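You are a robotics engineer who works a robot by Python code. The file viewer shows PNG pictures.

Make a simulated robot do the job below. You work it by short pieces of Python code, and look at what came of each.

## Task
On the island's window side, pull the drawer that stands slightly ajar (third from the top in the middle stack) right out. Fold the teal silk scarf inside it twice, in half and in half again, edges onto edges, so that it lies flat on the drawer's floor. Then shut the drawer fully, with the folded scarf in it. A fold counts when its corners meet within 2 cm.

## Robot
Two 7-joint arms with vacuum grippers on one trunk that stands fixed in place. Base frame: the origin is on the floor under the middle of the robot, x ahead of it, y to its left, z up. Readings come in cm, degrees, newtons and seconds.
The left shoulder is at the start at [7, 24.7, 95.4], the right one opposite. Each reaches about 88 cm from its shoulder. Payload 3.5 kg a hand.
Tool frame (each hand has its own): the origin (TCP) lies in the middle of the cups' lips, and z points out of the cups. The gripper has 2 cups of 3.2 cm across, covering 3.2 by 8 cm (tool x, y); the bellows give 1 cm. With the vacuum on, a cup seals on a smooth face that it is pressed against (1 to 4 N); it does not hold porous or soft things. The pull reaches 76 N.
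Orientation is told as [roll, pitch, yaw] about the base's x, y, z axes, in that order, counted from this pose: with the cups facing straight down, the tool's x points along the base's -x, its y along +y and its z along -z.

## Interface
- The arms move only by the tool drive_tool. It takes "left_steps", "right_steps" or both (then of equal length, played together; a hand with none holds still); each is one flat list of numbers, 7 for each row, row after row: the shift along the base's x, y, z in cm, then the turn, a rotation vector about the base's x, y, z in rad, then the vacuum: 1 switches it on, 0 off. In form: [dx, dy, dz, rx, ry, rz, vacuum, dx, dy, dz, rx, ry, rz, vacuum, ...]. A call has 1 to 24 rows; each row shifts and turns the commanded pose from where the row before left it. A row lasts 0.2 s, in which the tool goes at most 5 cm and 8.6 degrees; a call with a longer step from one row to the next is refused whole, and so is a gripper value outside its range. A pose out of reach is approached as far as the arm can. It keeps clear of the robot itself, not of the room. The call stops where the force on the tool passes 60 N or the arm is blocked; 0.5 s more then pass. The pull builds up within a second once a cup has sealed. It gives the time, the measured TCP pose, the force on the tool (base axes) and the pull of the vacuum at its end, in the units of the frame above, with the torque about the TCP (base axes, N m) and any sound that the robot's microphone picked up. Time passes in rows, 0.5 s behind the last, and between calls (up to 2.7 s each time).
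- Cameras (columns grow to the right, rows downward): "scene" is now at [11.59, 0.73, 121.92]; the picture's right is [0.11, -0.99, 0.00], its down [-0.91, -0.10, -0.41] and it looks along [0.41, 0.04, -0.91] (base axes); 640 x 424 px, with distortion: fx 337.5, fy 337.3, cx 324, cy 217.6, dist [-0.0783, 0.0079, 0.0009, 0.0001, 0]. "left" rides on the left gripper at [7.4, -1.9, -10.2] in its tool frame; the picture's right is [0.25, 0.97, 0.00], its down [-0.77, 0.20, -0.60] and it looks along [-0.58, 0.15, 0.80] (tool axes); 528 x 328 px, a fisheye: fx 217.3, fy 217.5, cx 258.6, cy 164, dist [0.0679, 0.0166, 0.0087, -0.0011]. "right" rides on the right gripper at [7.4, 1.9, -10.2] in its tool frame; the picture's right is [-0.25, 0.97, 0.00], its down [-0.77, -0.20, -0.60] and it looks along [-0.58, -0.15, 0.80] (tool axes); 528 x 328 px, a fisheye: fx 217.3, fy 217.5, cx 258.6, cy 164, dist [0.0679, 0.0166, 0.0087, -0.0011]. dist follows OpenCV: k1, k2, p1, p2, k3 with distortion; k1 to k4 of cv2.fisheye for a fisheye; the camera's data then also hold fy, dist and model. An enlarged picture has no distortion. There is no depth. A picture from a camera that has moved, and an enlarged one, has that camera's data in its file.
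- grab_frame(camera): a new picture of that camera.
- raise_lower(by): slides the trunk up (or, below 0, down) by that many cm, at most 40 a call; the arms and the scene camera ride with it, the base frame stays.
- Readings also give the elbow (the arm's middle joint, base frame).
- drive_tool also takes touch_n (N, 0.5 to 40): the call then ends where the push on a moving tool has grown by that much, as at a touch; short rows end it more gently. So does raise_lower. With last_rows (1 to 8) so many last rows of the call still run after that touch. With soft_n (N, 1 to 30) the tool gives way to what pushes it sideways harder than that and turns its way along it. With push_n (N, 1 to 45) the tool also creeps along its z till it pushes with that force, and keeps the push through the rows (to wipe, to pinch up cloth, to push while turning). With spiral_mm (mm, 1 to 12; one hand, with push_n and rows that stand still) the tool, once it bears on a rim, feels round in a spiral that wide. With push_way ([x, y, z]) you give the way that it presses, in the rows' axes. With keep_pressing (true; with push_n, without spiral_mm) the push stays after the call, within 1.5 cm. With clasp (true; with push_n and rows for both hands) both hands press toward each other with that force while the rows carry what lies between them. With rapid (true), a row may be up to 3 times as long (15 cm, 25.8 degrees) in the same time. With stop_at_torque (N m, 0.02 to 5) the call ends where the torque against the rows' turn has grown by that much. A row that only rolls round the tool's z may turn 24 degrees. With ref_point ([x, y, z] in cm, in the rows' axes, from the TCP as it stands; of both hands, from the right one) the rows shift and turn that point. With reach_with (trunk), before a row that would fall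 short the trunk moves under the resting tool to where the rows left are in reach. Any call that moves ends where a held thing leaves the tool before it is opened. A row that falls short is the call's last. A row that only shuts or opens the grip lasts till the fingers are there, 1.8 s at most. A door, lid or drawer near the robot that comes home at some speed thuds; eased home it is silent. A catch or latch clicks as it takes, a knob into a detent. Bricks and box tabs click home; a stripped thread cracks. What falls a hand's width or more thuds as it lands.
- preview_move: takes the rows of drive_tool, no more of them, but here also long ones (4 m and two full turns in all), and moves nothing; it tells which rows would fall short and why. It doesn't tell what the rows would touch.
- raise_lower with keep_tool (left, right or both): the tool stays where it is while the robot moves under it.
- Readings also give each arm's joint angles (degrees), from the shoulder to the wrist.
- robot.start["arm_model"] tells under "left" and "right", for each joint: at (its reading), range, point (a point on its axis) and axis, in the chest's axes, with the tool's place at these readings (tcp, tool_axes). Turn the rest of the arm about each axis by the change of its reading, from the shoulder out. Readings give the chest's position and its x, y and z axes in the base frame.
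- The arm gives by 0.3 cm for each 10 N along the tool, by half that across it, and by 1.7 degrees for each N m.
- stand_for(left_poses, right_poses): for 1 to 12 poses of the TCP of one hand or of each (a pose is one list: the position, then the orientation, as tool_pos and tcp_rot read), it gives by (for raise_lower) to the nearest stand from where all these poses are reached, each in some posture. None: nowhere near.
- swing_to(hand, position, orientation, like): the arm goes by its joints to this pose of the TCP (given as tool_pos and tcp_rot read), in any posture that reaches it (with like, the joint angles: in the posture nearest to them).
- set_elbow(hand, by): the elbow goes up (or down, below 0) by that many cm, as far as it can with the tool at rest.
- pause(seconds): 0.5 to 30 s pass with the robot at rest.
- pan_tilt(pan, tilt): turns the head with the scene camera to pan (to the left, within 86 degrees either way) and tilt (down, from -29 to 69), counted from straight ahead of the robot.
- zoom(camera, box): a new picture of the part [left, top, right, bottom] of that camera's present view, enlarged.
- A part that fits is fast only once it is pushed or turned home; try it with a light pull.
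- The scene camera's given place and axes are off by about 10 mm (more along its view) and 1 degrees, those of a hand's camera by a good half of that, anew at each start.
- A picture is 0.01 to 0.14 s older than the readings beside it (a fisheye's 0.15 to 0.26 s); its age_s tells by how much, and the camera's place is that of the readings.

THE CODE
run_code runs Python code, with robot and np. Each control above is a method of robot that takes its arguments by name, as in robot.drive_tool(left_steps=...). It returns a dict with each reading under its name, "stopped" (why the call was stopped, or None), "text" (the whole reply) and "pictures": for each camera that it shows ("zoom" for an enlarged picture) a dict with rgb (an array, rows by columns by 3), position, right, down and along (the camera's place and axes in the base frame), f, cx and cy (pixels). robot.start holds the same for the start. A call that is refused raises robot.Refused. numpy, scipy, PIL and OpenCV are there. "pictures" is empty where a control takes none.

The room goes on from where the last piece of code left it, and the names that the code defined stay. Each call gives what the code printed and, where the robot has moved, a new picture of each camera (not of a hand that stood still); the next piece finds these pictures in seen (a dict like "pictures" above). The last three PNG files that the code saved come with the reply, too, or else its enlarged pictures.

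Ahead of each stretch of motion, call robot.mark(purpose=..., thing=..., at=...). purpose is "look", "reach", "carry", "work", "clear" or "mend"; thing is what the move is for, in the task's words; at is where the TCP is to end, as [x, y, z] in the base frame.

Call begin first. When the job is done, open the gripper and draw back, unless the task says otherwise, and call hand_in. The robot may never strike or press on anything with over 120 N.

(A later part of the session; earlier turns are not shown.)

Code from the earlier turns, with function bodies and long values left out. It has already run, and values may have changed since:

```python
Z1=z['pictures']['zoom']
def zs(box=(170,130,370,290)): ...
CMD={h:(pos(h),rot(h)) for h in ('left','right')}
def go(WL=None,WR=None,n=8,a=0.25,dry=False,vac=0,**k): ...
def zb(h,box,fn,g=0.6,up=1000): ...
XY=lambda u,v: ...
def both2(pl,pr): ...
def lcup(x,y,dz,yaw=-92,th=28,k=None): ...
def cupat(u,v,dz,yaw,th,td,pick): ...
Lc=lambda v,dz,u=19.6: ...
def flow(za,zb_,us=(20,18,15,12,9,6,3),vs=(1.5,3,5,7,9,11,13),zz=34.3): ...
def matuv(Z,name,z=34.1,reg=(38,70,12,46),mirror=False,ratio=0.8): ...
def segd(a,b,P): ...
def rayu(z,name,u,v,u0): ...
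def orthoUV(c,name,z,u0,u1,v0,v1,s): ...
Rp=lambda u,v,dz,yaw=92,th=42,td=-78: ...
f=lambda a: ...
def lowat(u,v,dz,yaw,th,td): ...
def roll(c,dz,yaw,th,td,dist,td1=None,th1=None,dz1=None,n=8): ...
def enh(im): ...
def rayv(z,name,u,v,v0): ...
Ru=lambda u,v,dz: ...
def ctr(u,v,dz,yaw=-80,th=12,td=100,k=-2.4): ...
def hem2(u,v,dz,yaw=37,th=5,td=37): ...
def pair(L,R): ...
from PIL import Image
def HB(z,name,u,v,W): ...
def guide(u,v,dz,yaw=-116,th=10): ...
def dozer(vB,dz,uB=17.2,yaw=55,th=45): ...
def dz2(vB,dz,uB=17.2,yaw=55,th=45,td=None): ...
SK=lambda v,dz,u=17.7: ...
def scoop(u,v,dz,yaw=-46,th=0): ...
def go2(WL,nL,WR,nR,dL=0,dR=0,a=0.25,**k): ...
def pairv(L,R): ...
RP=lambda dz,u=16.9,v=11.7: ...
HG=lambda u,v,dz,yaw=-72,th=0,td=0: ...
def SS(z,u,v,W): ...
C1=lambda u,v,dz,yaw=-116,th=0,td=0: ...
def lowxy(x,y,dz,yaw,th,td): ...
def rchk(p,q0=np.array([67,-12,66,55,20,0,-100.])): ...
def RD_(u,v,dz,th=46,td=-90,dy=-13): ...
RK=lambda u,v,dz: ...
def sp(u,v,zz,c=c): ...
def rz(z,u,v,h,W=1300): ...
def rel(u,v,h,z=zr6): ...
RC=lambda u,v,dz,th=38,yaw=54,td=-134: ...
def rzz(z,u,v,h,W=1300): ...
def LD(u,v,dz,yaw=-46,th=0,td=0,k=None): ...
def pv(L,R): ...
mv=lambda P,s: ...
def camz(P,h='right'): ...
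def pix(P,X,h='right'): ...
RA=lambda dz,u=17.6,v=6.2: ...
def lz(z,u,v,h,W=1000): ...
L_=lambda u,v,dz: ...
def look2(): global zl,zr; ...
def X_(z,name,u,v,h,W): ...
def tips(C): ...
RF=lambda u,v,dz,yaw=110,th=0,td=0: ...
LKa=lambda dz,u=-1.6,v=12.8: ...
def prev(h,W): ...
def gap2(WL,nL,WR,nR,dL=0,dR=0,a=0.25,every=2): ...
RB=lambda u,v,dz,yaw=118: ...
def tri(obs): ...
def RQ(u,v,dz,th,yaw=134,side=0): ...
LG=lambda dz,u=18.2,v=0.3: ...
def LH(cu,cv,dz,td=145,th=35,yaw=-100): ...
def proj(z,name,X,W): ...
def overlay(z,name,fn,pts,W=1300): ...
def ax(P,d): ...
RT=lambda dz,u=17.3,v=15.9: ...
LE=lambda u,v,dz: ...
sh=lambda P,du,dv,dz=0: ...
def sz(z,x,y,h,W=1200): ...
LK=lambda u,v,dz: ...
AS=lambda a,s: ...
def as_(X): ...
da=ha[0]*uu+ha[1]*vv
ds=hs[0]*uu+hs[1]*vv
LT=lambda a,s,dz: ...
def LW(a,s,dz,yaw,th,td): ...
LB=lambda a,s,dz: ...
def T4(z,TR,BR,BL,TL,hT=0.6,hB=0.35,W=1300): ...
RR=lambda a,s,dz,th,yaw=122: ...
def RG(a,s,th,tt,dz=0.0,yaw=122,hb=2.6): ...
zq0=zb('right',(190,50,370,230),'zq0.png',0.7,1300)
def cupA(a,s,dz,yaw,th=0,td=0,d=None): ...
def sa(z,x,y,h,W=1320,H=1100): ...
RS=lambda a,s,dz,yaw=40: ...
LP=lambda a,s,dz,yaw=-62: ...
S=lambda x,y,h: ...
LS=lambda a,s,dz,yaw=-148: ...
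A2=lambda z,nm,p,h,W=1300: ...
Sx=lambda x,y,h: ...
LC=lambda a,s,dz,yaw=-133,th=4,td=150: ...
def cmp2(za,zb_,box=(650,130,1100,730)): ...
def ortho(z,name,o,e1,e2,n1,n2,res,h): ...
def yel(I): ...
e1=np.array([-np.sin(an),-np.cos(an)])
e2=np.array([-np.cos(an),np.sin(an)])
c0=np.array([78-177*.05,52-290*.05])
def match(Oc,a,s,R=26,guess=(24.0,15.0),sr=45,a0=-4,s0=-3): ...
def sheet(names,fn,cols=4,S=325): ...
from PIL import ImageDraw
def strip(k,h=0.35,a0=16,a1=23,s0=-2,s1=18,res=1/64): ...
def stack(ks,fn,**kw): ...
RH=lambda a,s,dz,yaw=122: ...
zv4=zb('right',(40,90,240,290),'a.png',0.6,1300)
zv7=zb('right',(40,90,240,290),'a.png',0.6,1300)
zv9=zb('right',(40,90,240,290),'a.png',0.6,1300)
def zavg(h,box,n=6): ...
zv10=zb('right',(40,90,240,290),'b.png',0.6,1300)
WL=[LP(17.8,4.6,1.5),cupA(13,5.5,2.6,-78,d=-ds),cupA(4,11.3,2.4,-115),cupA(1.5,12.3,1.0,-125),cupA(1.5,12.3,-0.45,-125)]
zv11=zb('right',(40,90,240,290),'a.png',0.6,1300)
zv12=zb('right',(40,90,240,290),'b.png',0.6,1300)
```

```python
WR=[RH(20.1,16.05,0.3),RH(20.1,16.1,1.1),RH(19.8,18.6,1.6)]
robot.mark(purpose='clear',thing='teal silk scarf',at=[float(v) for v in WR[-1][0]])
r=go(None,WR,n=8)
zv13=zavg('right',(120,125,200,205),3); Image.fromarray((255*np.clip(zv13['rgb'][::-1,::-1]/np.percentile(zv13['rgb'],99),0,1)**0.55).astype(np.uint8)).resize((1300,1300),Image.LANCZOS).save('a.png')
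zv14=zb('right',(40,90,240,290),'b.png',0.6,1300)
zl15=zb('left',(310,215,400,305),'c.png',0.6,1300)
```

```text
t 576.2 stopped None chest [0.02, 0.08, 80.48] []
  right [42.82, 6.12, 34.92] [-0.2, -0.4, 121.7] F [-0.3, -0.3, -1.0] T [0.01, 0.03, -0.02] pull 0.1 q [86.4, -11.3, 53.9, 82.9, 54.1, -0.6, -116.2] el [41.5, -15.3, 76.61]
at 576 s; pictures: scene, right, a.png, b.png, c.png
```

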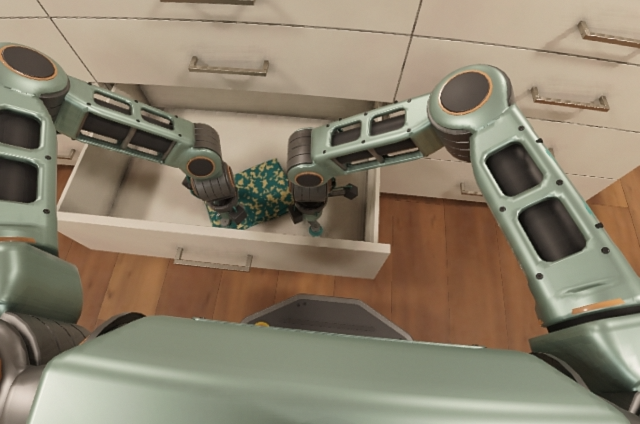

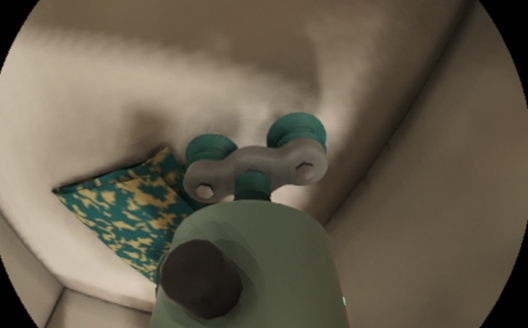

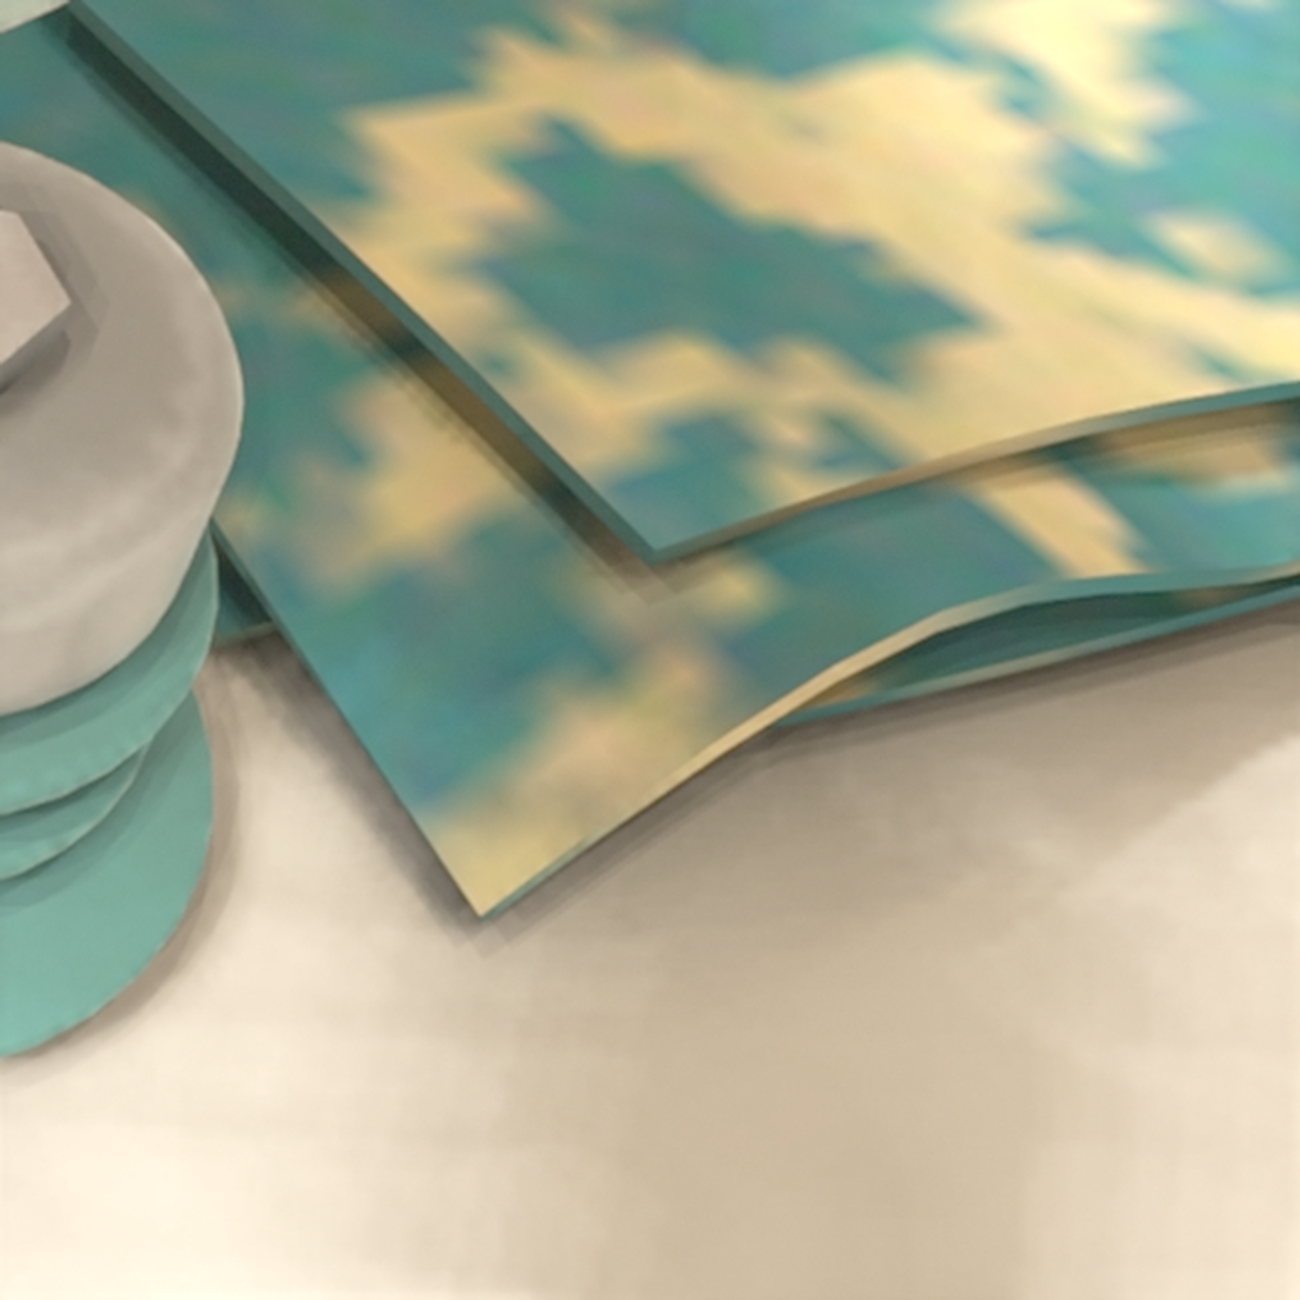

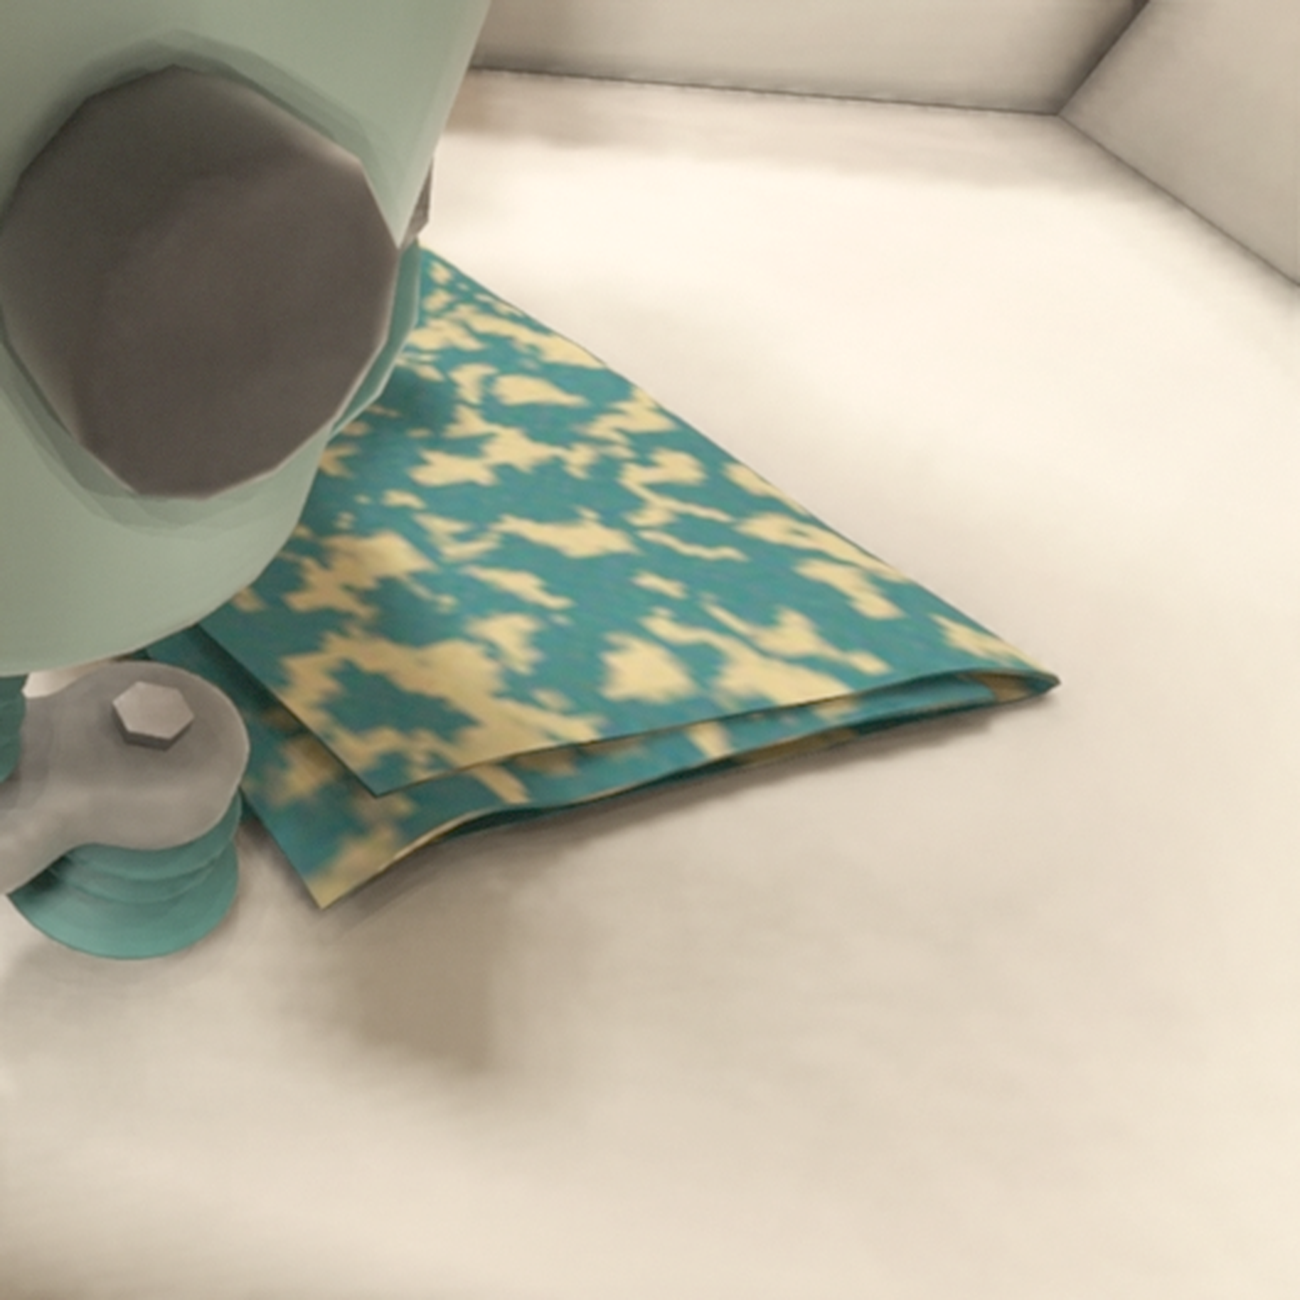

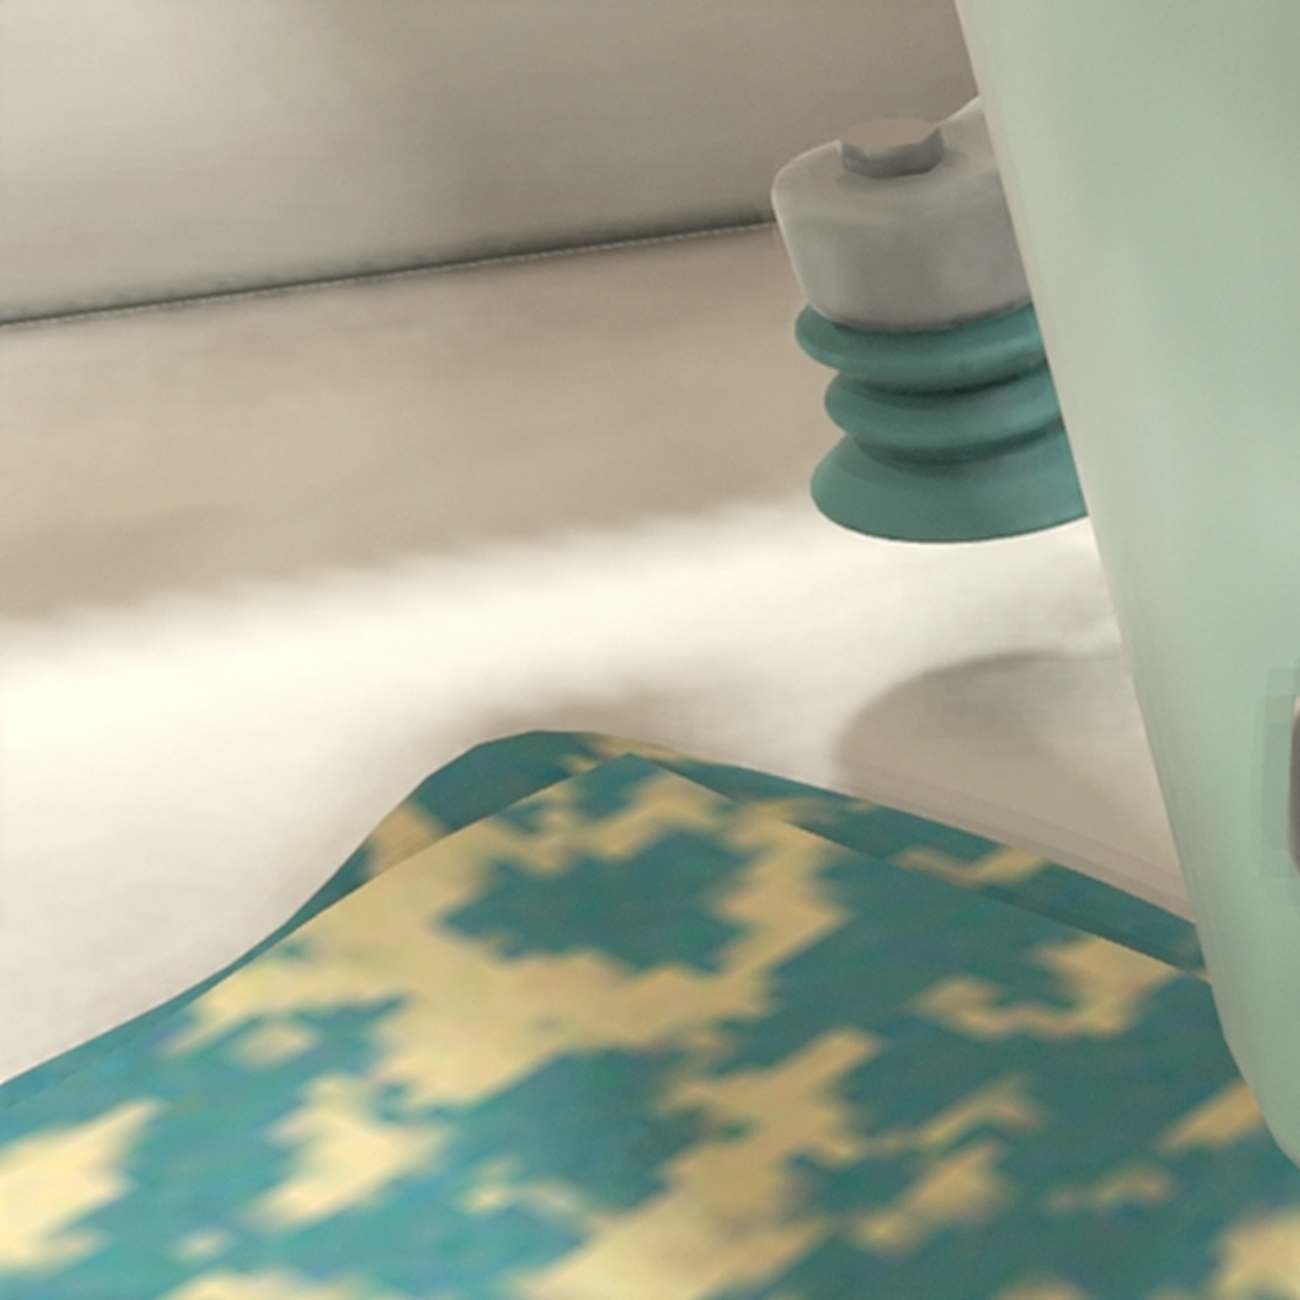

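```python
X,e=tri([(zv13,'right',655,555,1300),(zl15,'left',632,754,1300)]); print('TR',as_(X),e)
for h in (0.6,0.8,1.0): print('TR',h,A2(zv13,'right',(655,555),h))
print('BR',A2(zv13,'right',(483,915),0.12),'BLside',A2(zv13,'right',(272,625),0.12),A2(zv13,'right',(215,643),0.12))
print('TLedge',[A2(zv13,'right',p,0.1) for p in [(778,725),(805,705),(872,690),(1100,630),(1180,600),(1235,592)]])
stack([zv4,zv9,zv14],'b.png',a0=17,a1=21.5,h=0.15)
zz5=zs((250,160,330,228)); Image.fromarray(zz5['rgb']).resize((1280,844),Image.LANCZOS).save('c.png')
```

```text
TR [19.34 14.08  0.92] [0.06, 0.06]
TR 0.6 [19.12, 13.88]
TR 0.8 [19.25, 14.05]
TR 1.0 [19.38, 14.21]
BR [20.53, 15.43] BLside [18.73, 15.57] [18.76, 15.89]
TLedge [[19.91, 13.48], [19.84, 13.28], [19.85, 12.91], [19.81, 11.6], [19.75, 11.09], [19.78, 10.79]]
at 576 s; pictures: b.png, c.png
```

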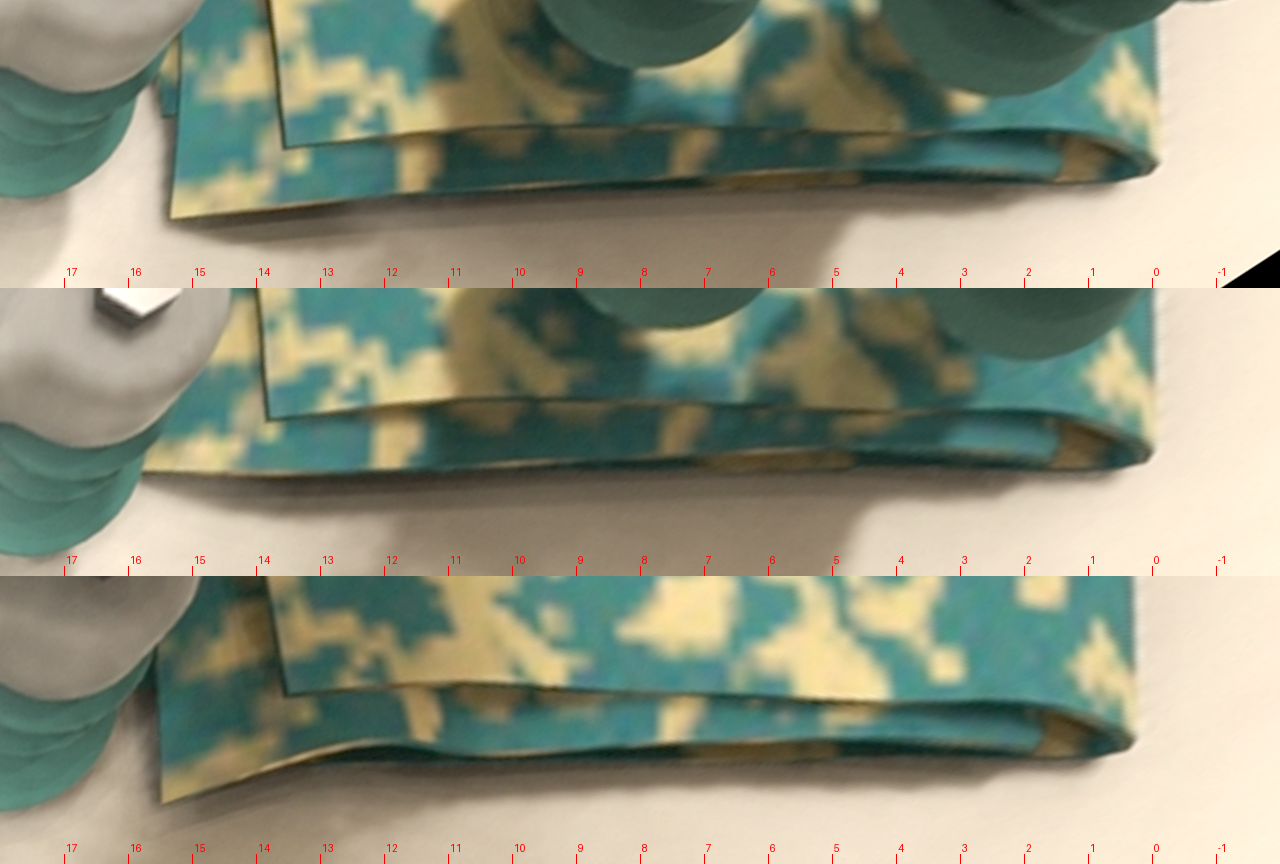

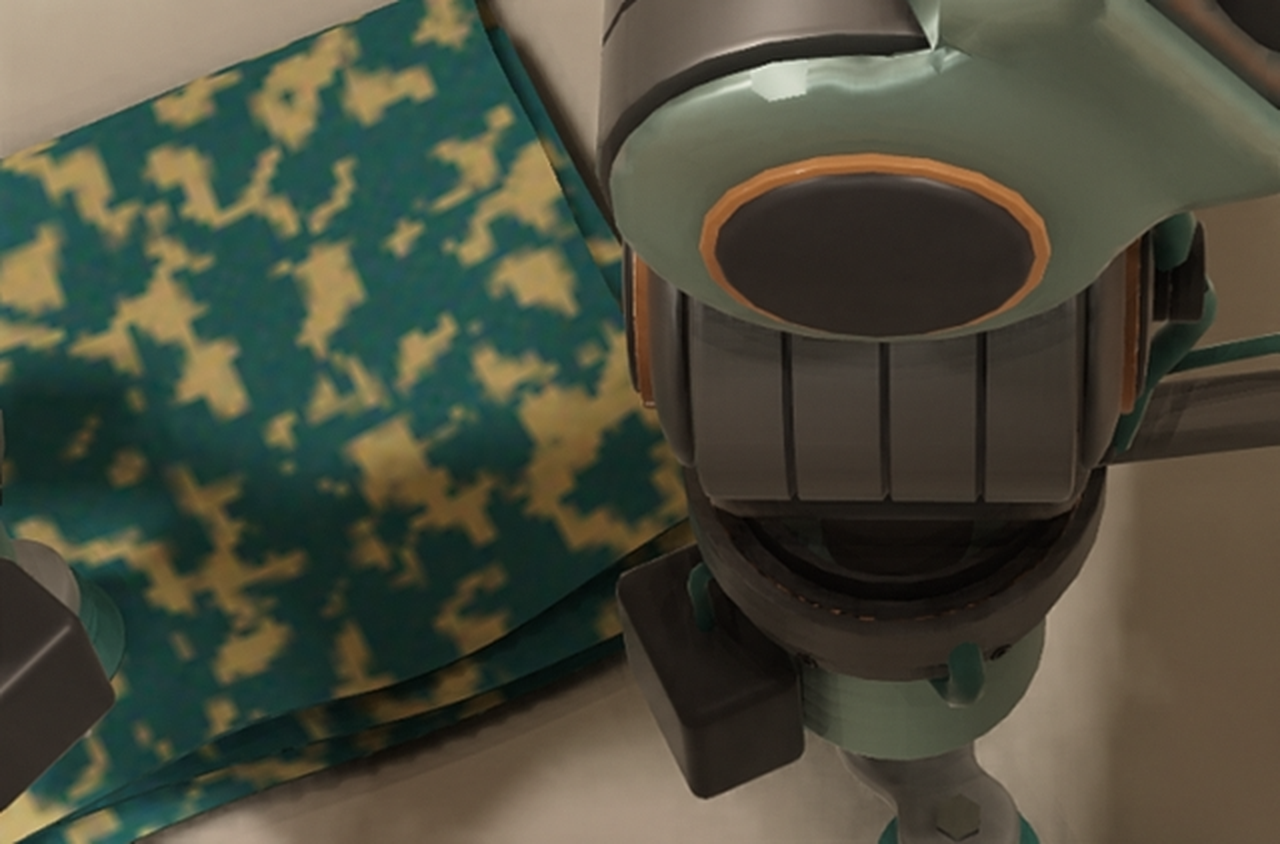

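```python
I=ortho(Z1,'scene',c0+(41.0)*e1+(15.0)*e2,-e2,e1,1300,300,1/75,0.1); I=np.clip(I/np.percentile(I,99),0,1)**0.6
im=Image.fromarray((I*255).astype(np.uint8)).transpose(Image.FLIP_LEFT_RIGHT); d=ImageDraw.Draw(im)
for m in range(0,16): x=1299-(15-(m-1.15))*75; d.line([x,280,x,300],fill=(255,0,0)); d.text((x+2,270),str(m),fill=(255,0,0))
W=Image.new('RGB',(1300,1100)); W.paste(im,(0,0))
def st2(z_,s1,a0=18.5,h=0.1):
    I=ortho(z_,'right',XY(*AS(a0,s1)),-ds,da,1300,190,1/75,h).astype(float); I=np.clip(I/np.percentile(I,97),0,1)**0.5; im=Image.fromarray((I*255).astype(np.uint8)); d=ImageDraw.Draw(im)
    for s in range(0,16): x=(s1-s)*75; d.line([x,175,x,190],fill=(255,0,0)); d.text((x+2,165),str(s),fill=(255,0,0))
    return im
for i,(z_,s1) in enumerate(((zv13,15.8),(zv14,15.8),(zv7,15.8),(zq0,14.6))): W.paste(st2(z_,s1),(0,305+i*195))
W.save('a.png')
```

```text
at 576 s; pictures: a.png
```

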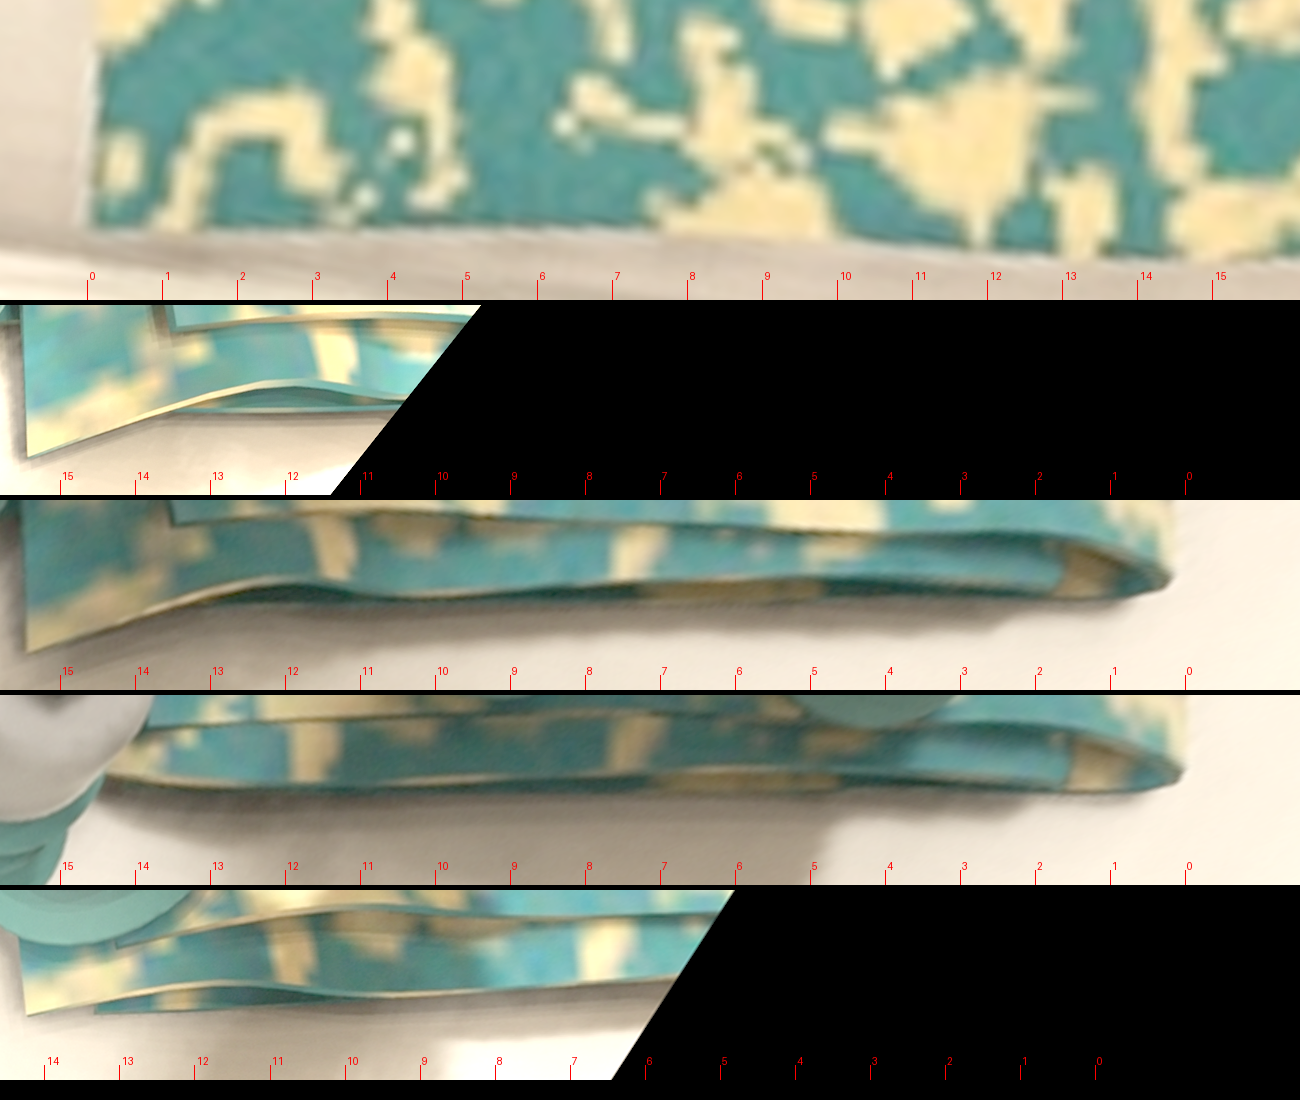

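```python
WL=[cupA(1.5,12.3,1.2,-125),LC(9,8.5,2.8,-128),LC(17.5,5.0,2.2),LC(18.7,4.7,1.0,th=0),LC(18.7,4.7,-0.5,th=0)]
WR=[RH(20.6,15.5,2.0),RH(20.8,13.1,1.8),RH(20.8,13.0,0.9),RH(20.8,13.0,-0.45)]
gap2(WL,14,WR,10,dR=8,every=2)
print(pv(WL[-1],RH(20.45,14.0,-0.45))[:4])
```

```text
2 [42.3 24.8 34.1] [42.8  6.1 35. ] gap 8.4 (3.5, 'front', 17) (2.9, 'wallR', 9) lip 0.8 1.7 err 0.0 0.0
4 [43.9 24.2 36. ] [42.8  6.1 35. ] gap 8.0 (4.8, 'front', 11) (2.9, 'wallR', 9) lip 2.5 1.7 err 0.0 0.0
6 [47.2 22.6 36.5] [42.8  6.1 35. ] gap 7.1 (7.7, 'front', 17) (2.9, 'wallR', 9) lip 2.9 1.7 err 0.0 0.0
8 [50.3 20.5 36.3] [42.8  6.1 35. ] gap 6.8 (9.6, 'h2', 14) (2.9, 'wallR', 9) lip 2.7 1.7 err 0.0 0.0
10 [53.  18.5 35.9] [43.6  6.3 35.2] gap 6.0 (7.1, 'h2', 15) (3.1, 'wallR', 9) lip 2.4 1.9 err 0.0 0.0
12 [54.2 17.4 33.9] [45.5  7.  35.4] gap 4.0 (5.1, 'h2', 14) (3.8, 'wallR', 9) lip 0.6 2.1 err 0.0 0.0
14 [54.2 17.4 32.9] [47.7  8.  35.3] gap 2.2 (5.2, 'h2', 13) (4.9, 'wallR', 9) lip -0.4 2.0 err 0.0 0.0
16 [54.2 17.4 32.9] [48.1  8.2 33.8] gap 1.8 (5.2, 'h2', 13) (5.1, 'wallR', 9) lip -0.4 0.5 err 0.0 0.0
18 [54.2 17.4 32.9] [48.1  8.2 32.9] gap 1.9 (5.2, 'h2', 13) (5.1, 'wallR', 9) lip -0.4 -0.4 err 0.0 0.0
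every row is in reach
(np.float64(2.441074703060715), (11, 12), (5.2, 'h2', 13), (4.8, 'wallR', 9))
at 576 s; pictures: scene
```

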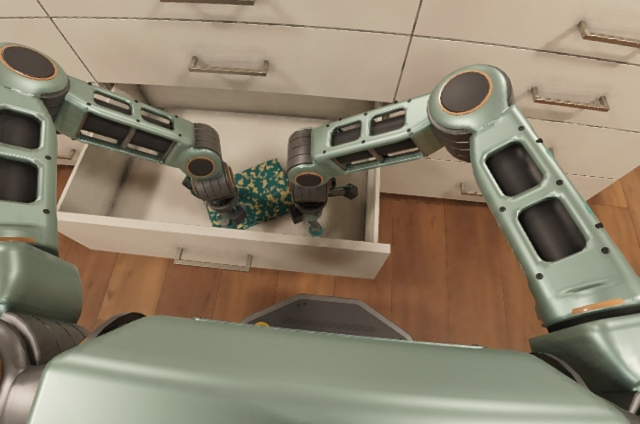

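```python
WL=[cupA(1.5,12.3,1.2,-125),LC(9,8.2,2.8,-128),LC(17.5,4.5,2.2),LC(18.7,4.2,1.0,th=0),LC(18.7,4.2,-0.5,th=0)]
WR=[RH(20.6,15.5,2.0),RH(20.8,13.3,1.8),RH(20.8,13.15,0.9),RH(20.8,13.15,-0.45)]
robot.mark(purpose='mend',thing='teal silk scarf',at=[float(v) for v in WR[-1][0]])
r=go2(WL,14,WR,10,dR=8)
zv15=zb('right',(70,70,330,330-2),'a.png',0.6,1300)
stack([zv14,zv15],'b.png',a0=17,a1=23,h=0.15)
```

```text
t 580.2 stopped None chest [-0.02, -0.01, 80.43] []
  left [54.55, 17.58, 32.83] [0.1, -0.1, -133.2] F [-1.2, -0.2, 6.0] T [-0.01, -0.02, 0.01] pull 0.1 q [88.4, 15.3, 44.9, 79.0, 44.7, -6.4, -156.2] el [41.96, 32.06, 77.2]
  right [47.78, 8.19, 32.91] [-0.2, -0.4, 121.7] F [0.6, -0.1, 3.5] T [0.04, 0.04, 0.01] pull 0.1 q [83.4, -17.3, 49.2, 64.5, 51.4, -9.7, -124.1] el [40.02, -11.64, 74.36]
at 580 s; pictures: scene, right, left, a.png, b.png
```

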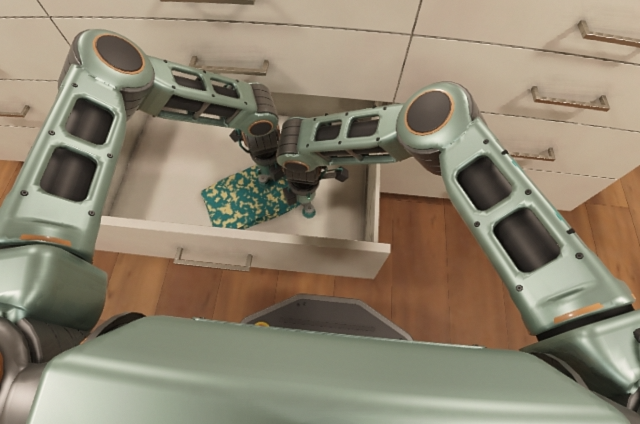

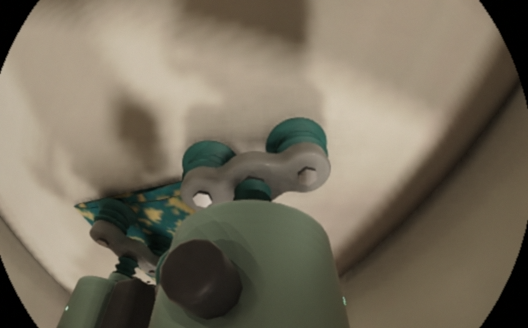

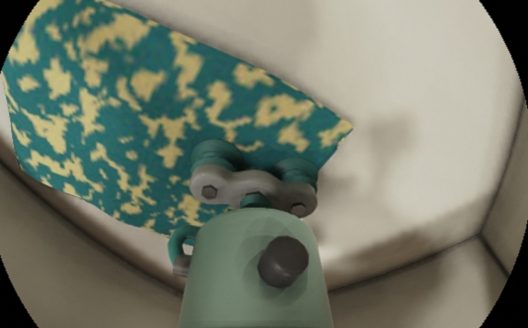

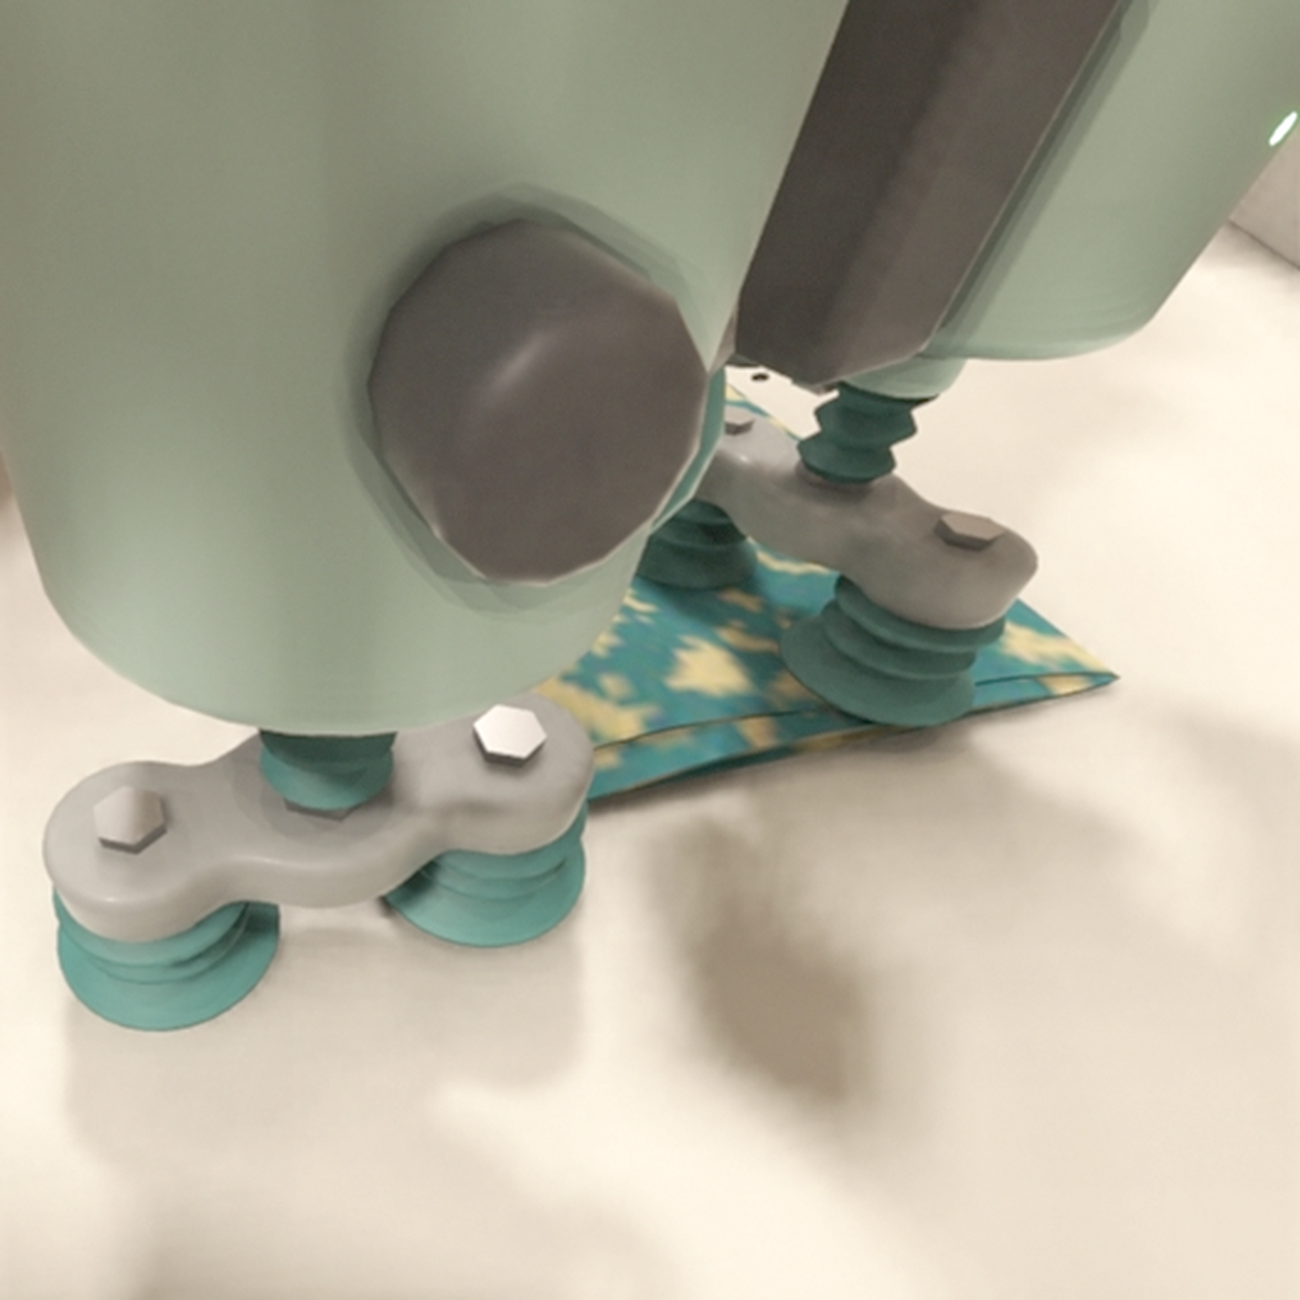

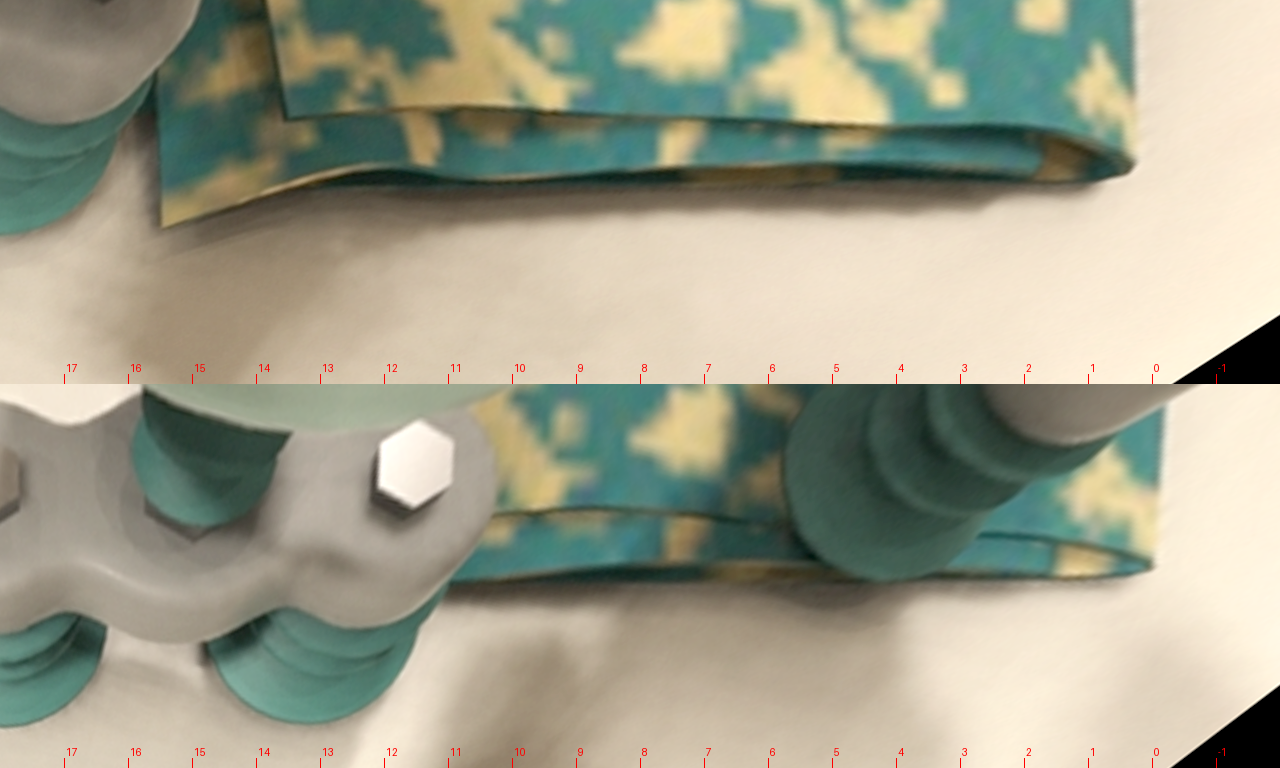

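```python
robot.mark(purpose='mend',thing='teal silk scarf',at=[float(v) for v in RH(20.45,14.15,-0.5)[0]])
r=go(None,[RH(20.45,14.15,-0.5)],n=6)
zv16=zb('right',(70,70,330,328),'a.png',0.6,1300)
robot.mark(purpose='clear',thing='teal silk scarf',at=[float(v) for v in RH(19.4,19.0,1.6)[0]])
r=go(None,[RH(20.45,14.15,0.4),RH(20.4,14.4,1.5),RH(19.4,19.0,1.6)],n=10)
zv17=zb('right',(40,90,240,290),'a.png',0.6,1300)
zv17t=zb('right',(120,125,200,205),'c.png',0.5,1300)
stack([zv15,zv16,zv17],'b.png',a0=17,a1=22,h=0.15)
```

```text
t 581.5 stopped None chest [-0.02, -0.01, 80.43] []
  right [46.82, 7.91, 32.89] [-0.1, -0.4, 121.7] F [2.1, 1.0, 3.0] T [0.0, 0.05, 0.0] pull 0.1 q [83.9, -16.4, 49.7, 67.9, 51.4, -8.0, -122.3] el [40.07, -12.3, 74.71]
t 583.9 stopped None chest [0.06, -0.07, 80.32] []
  right [42.17, 6.27, 35.0] [-0.2, -0.4, 121.7] F [0.2, -0.2, 0.2] T [0.01, -0.05, 0.01] pull 0.1 q [87.4, -11.7, 53.4, 84.4, 53.5, -0.6, -114.6] el [41.34, -14.96, 76.8]
at 584 s; pictures: scene, right, a.png, c.png, b.png
```

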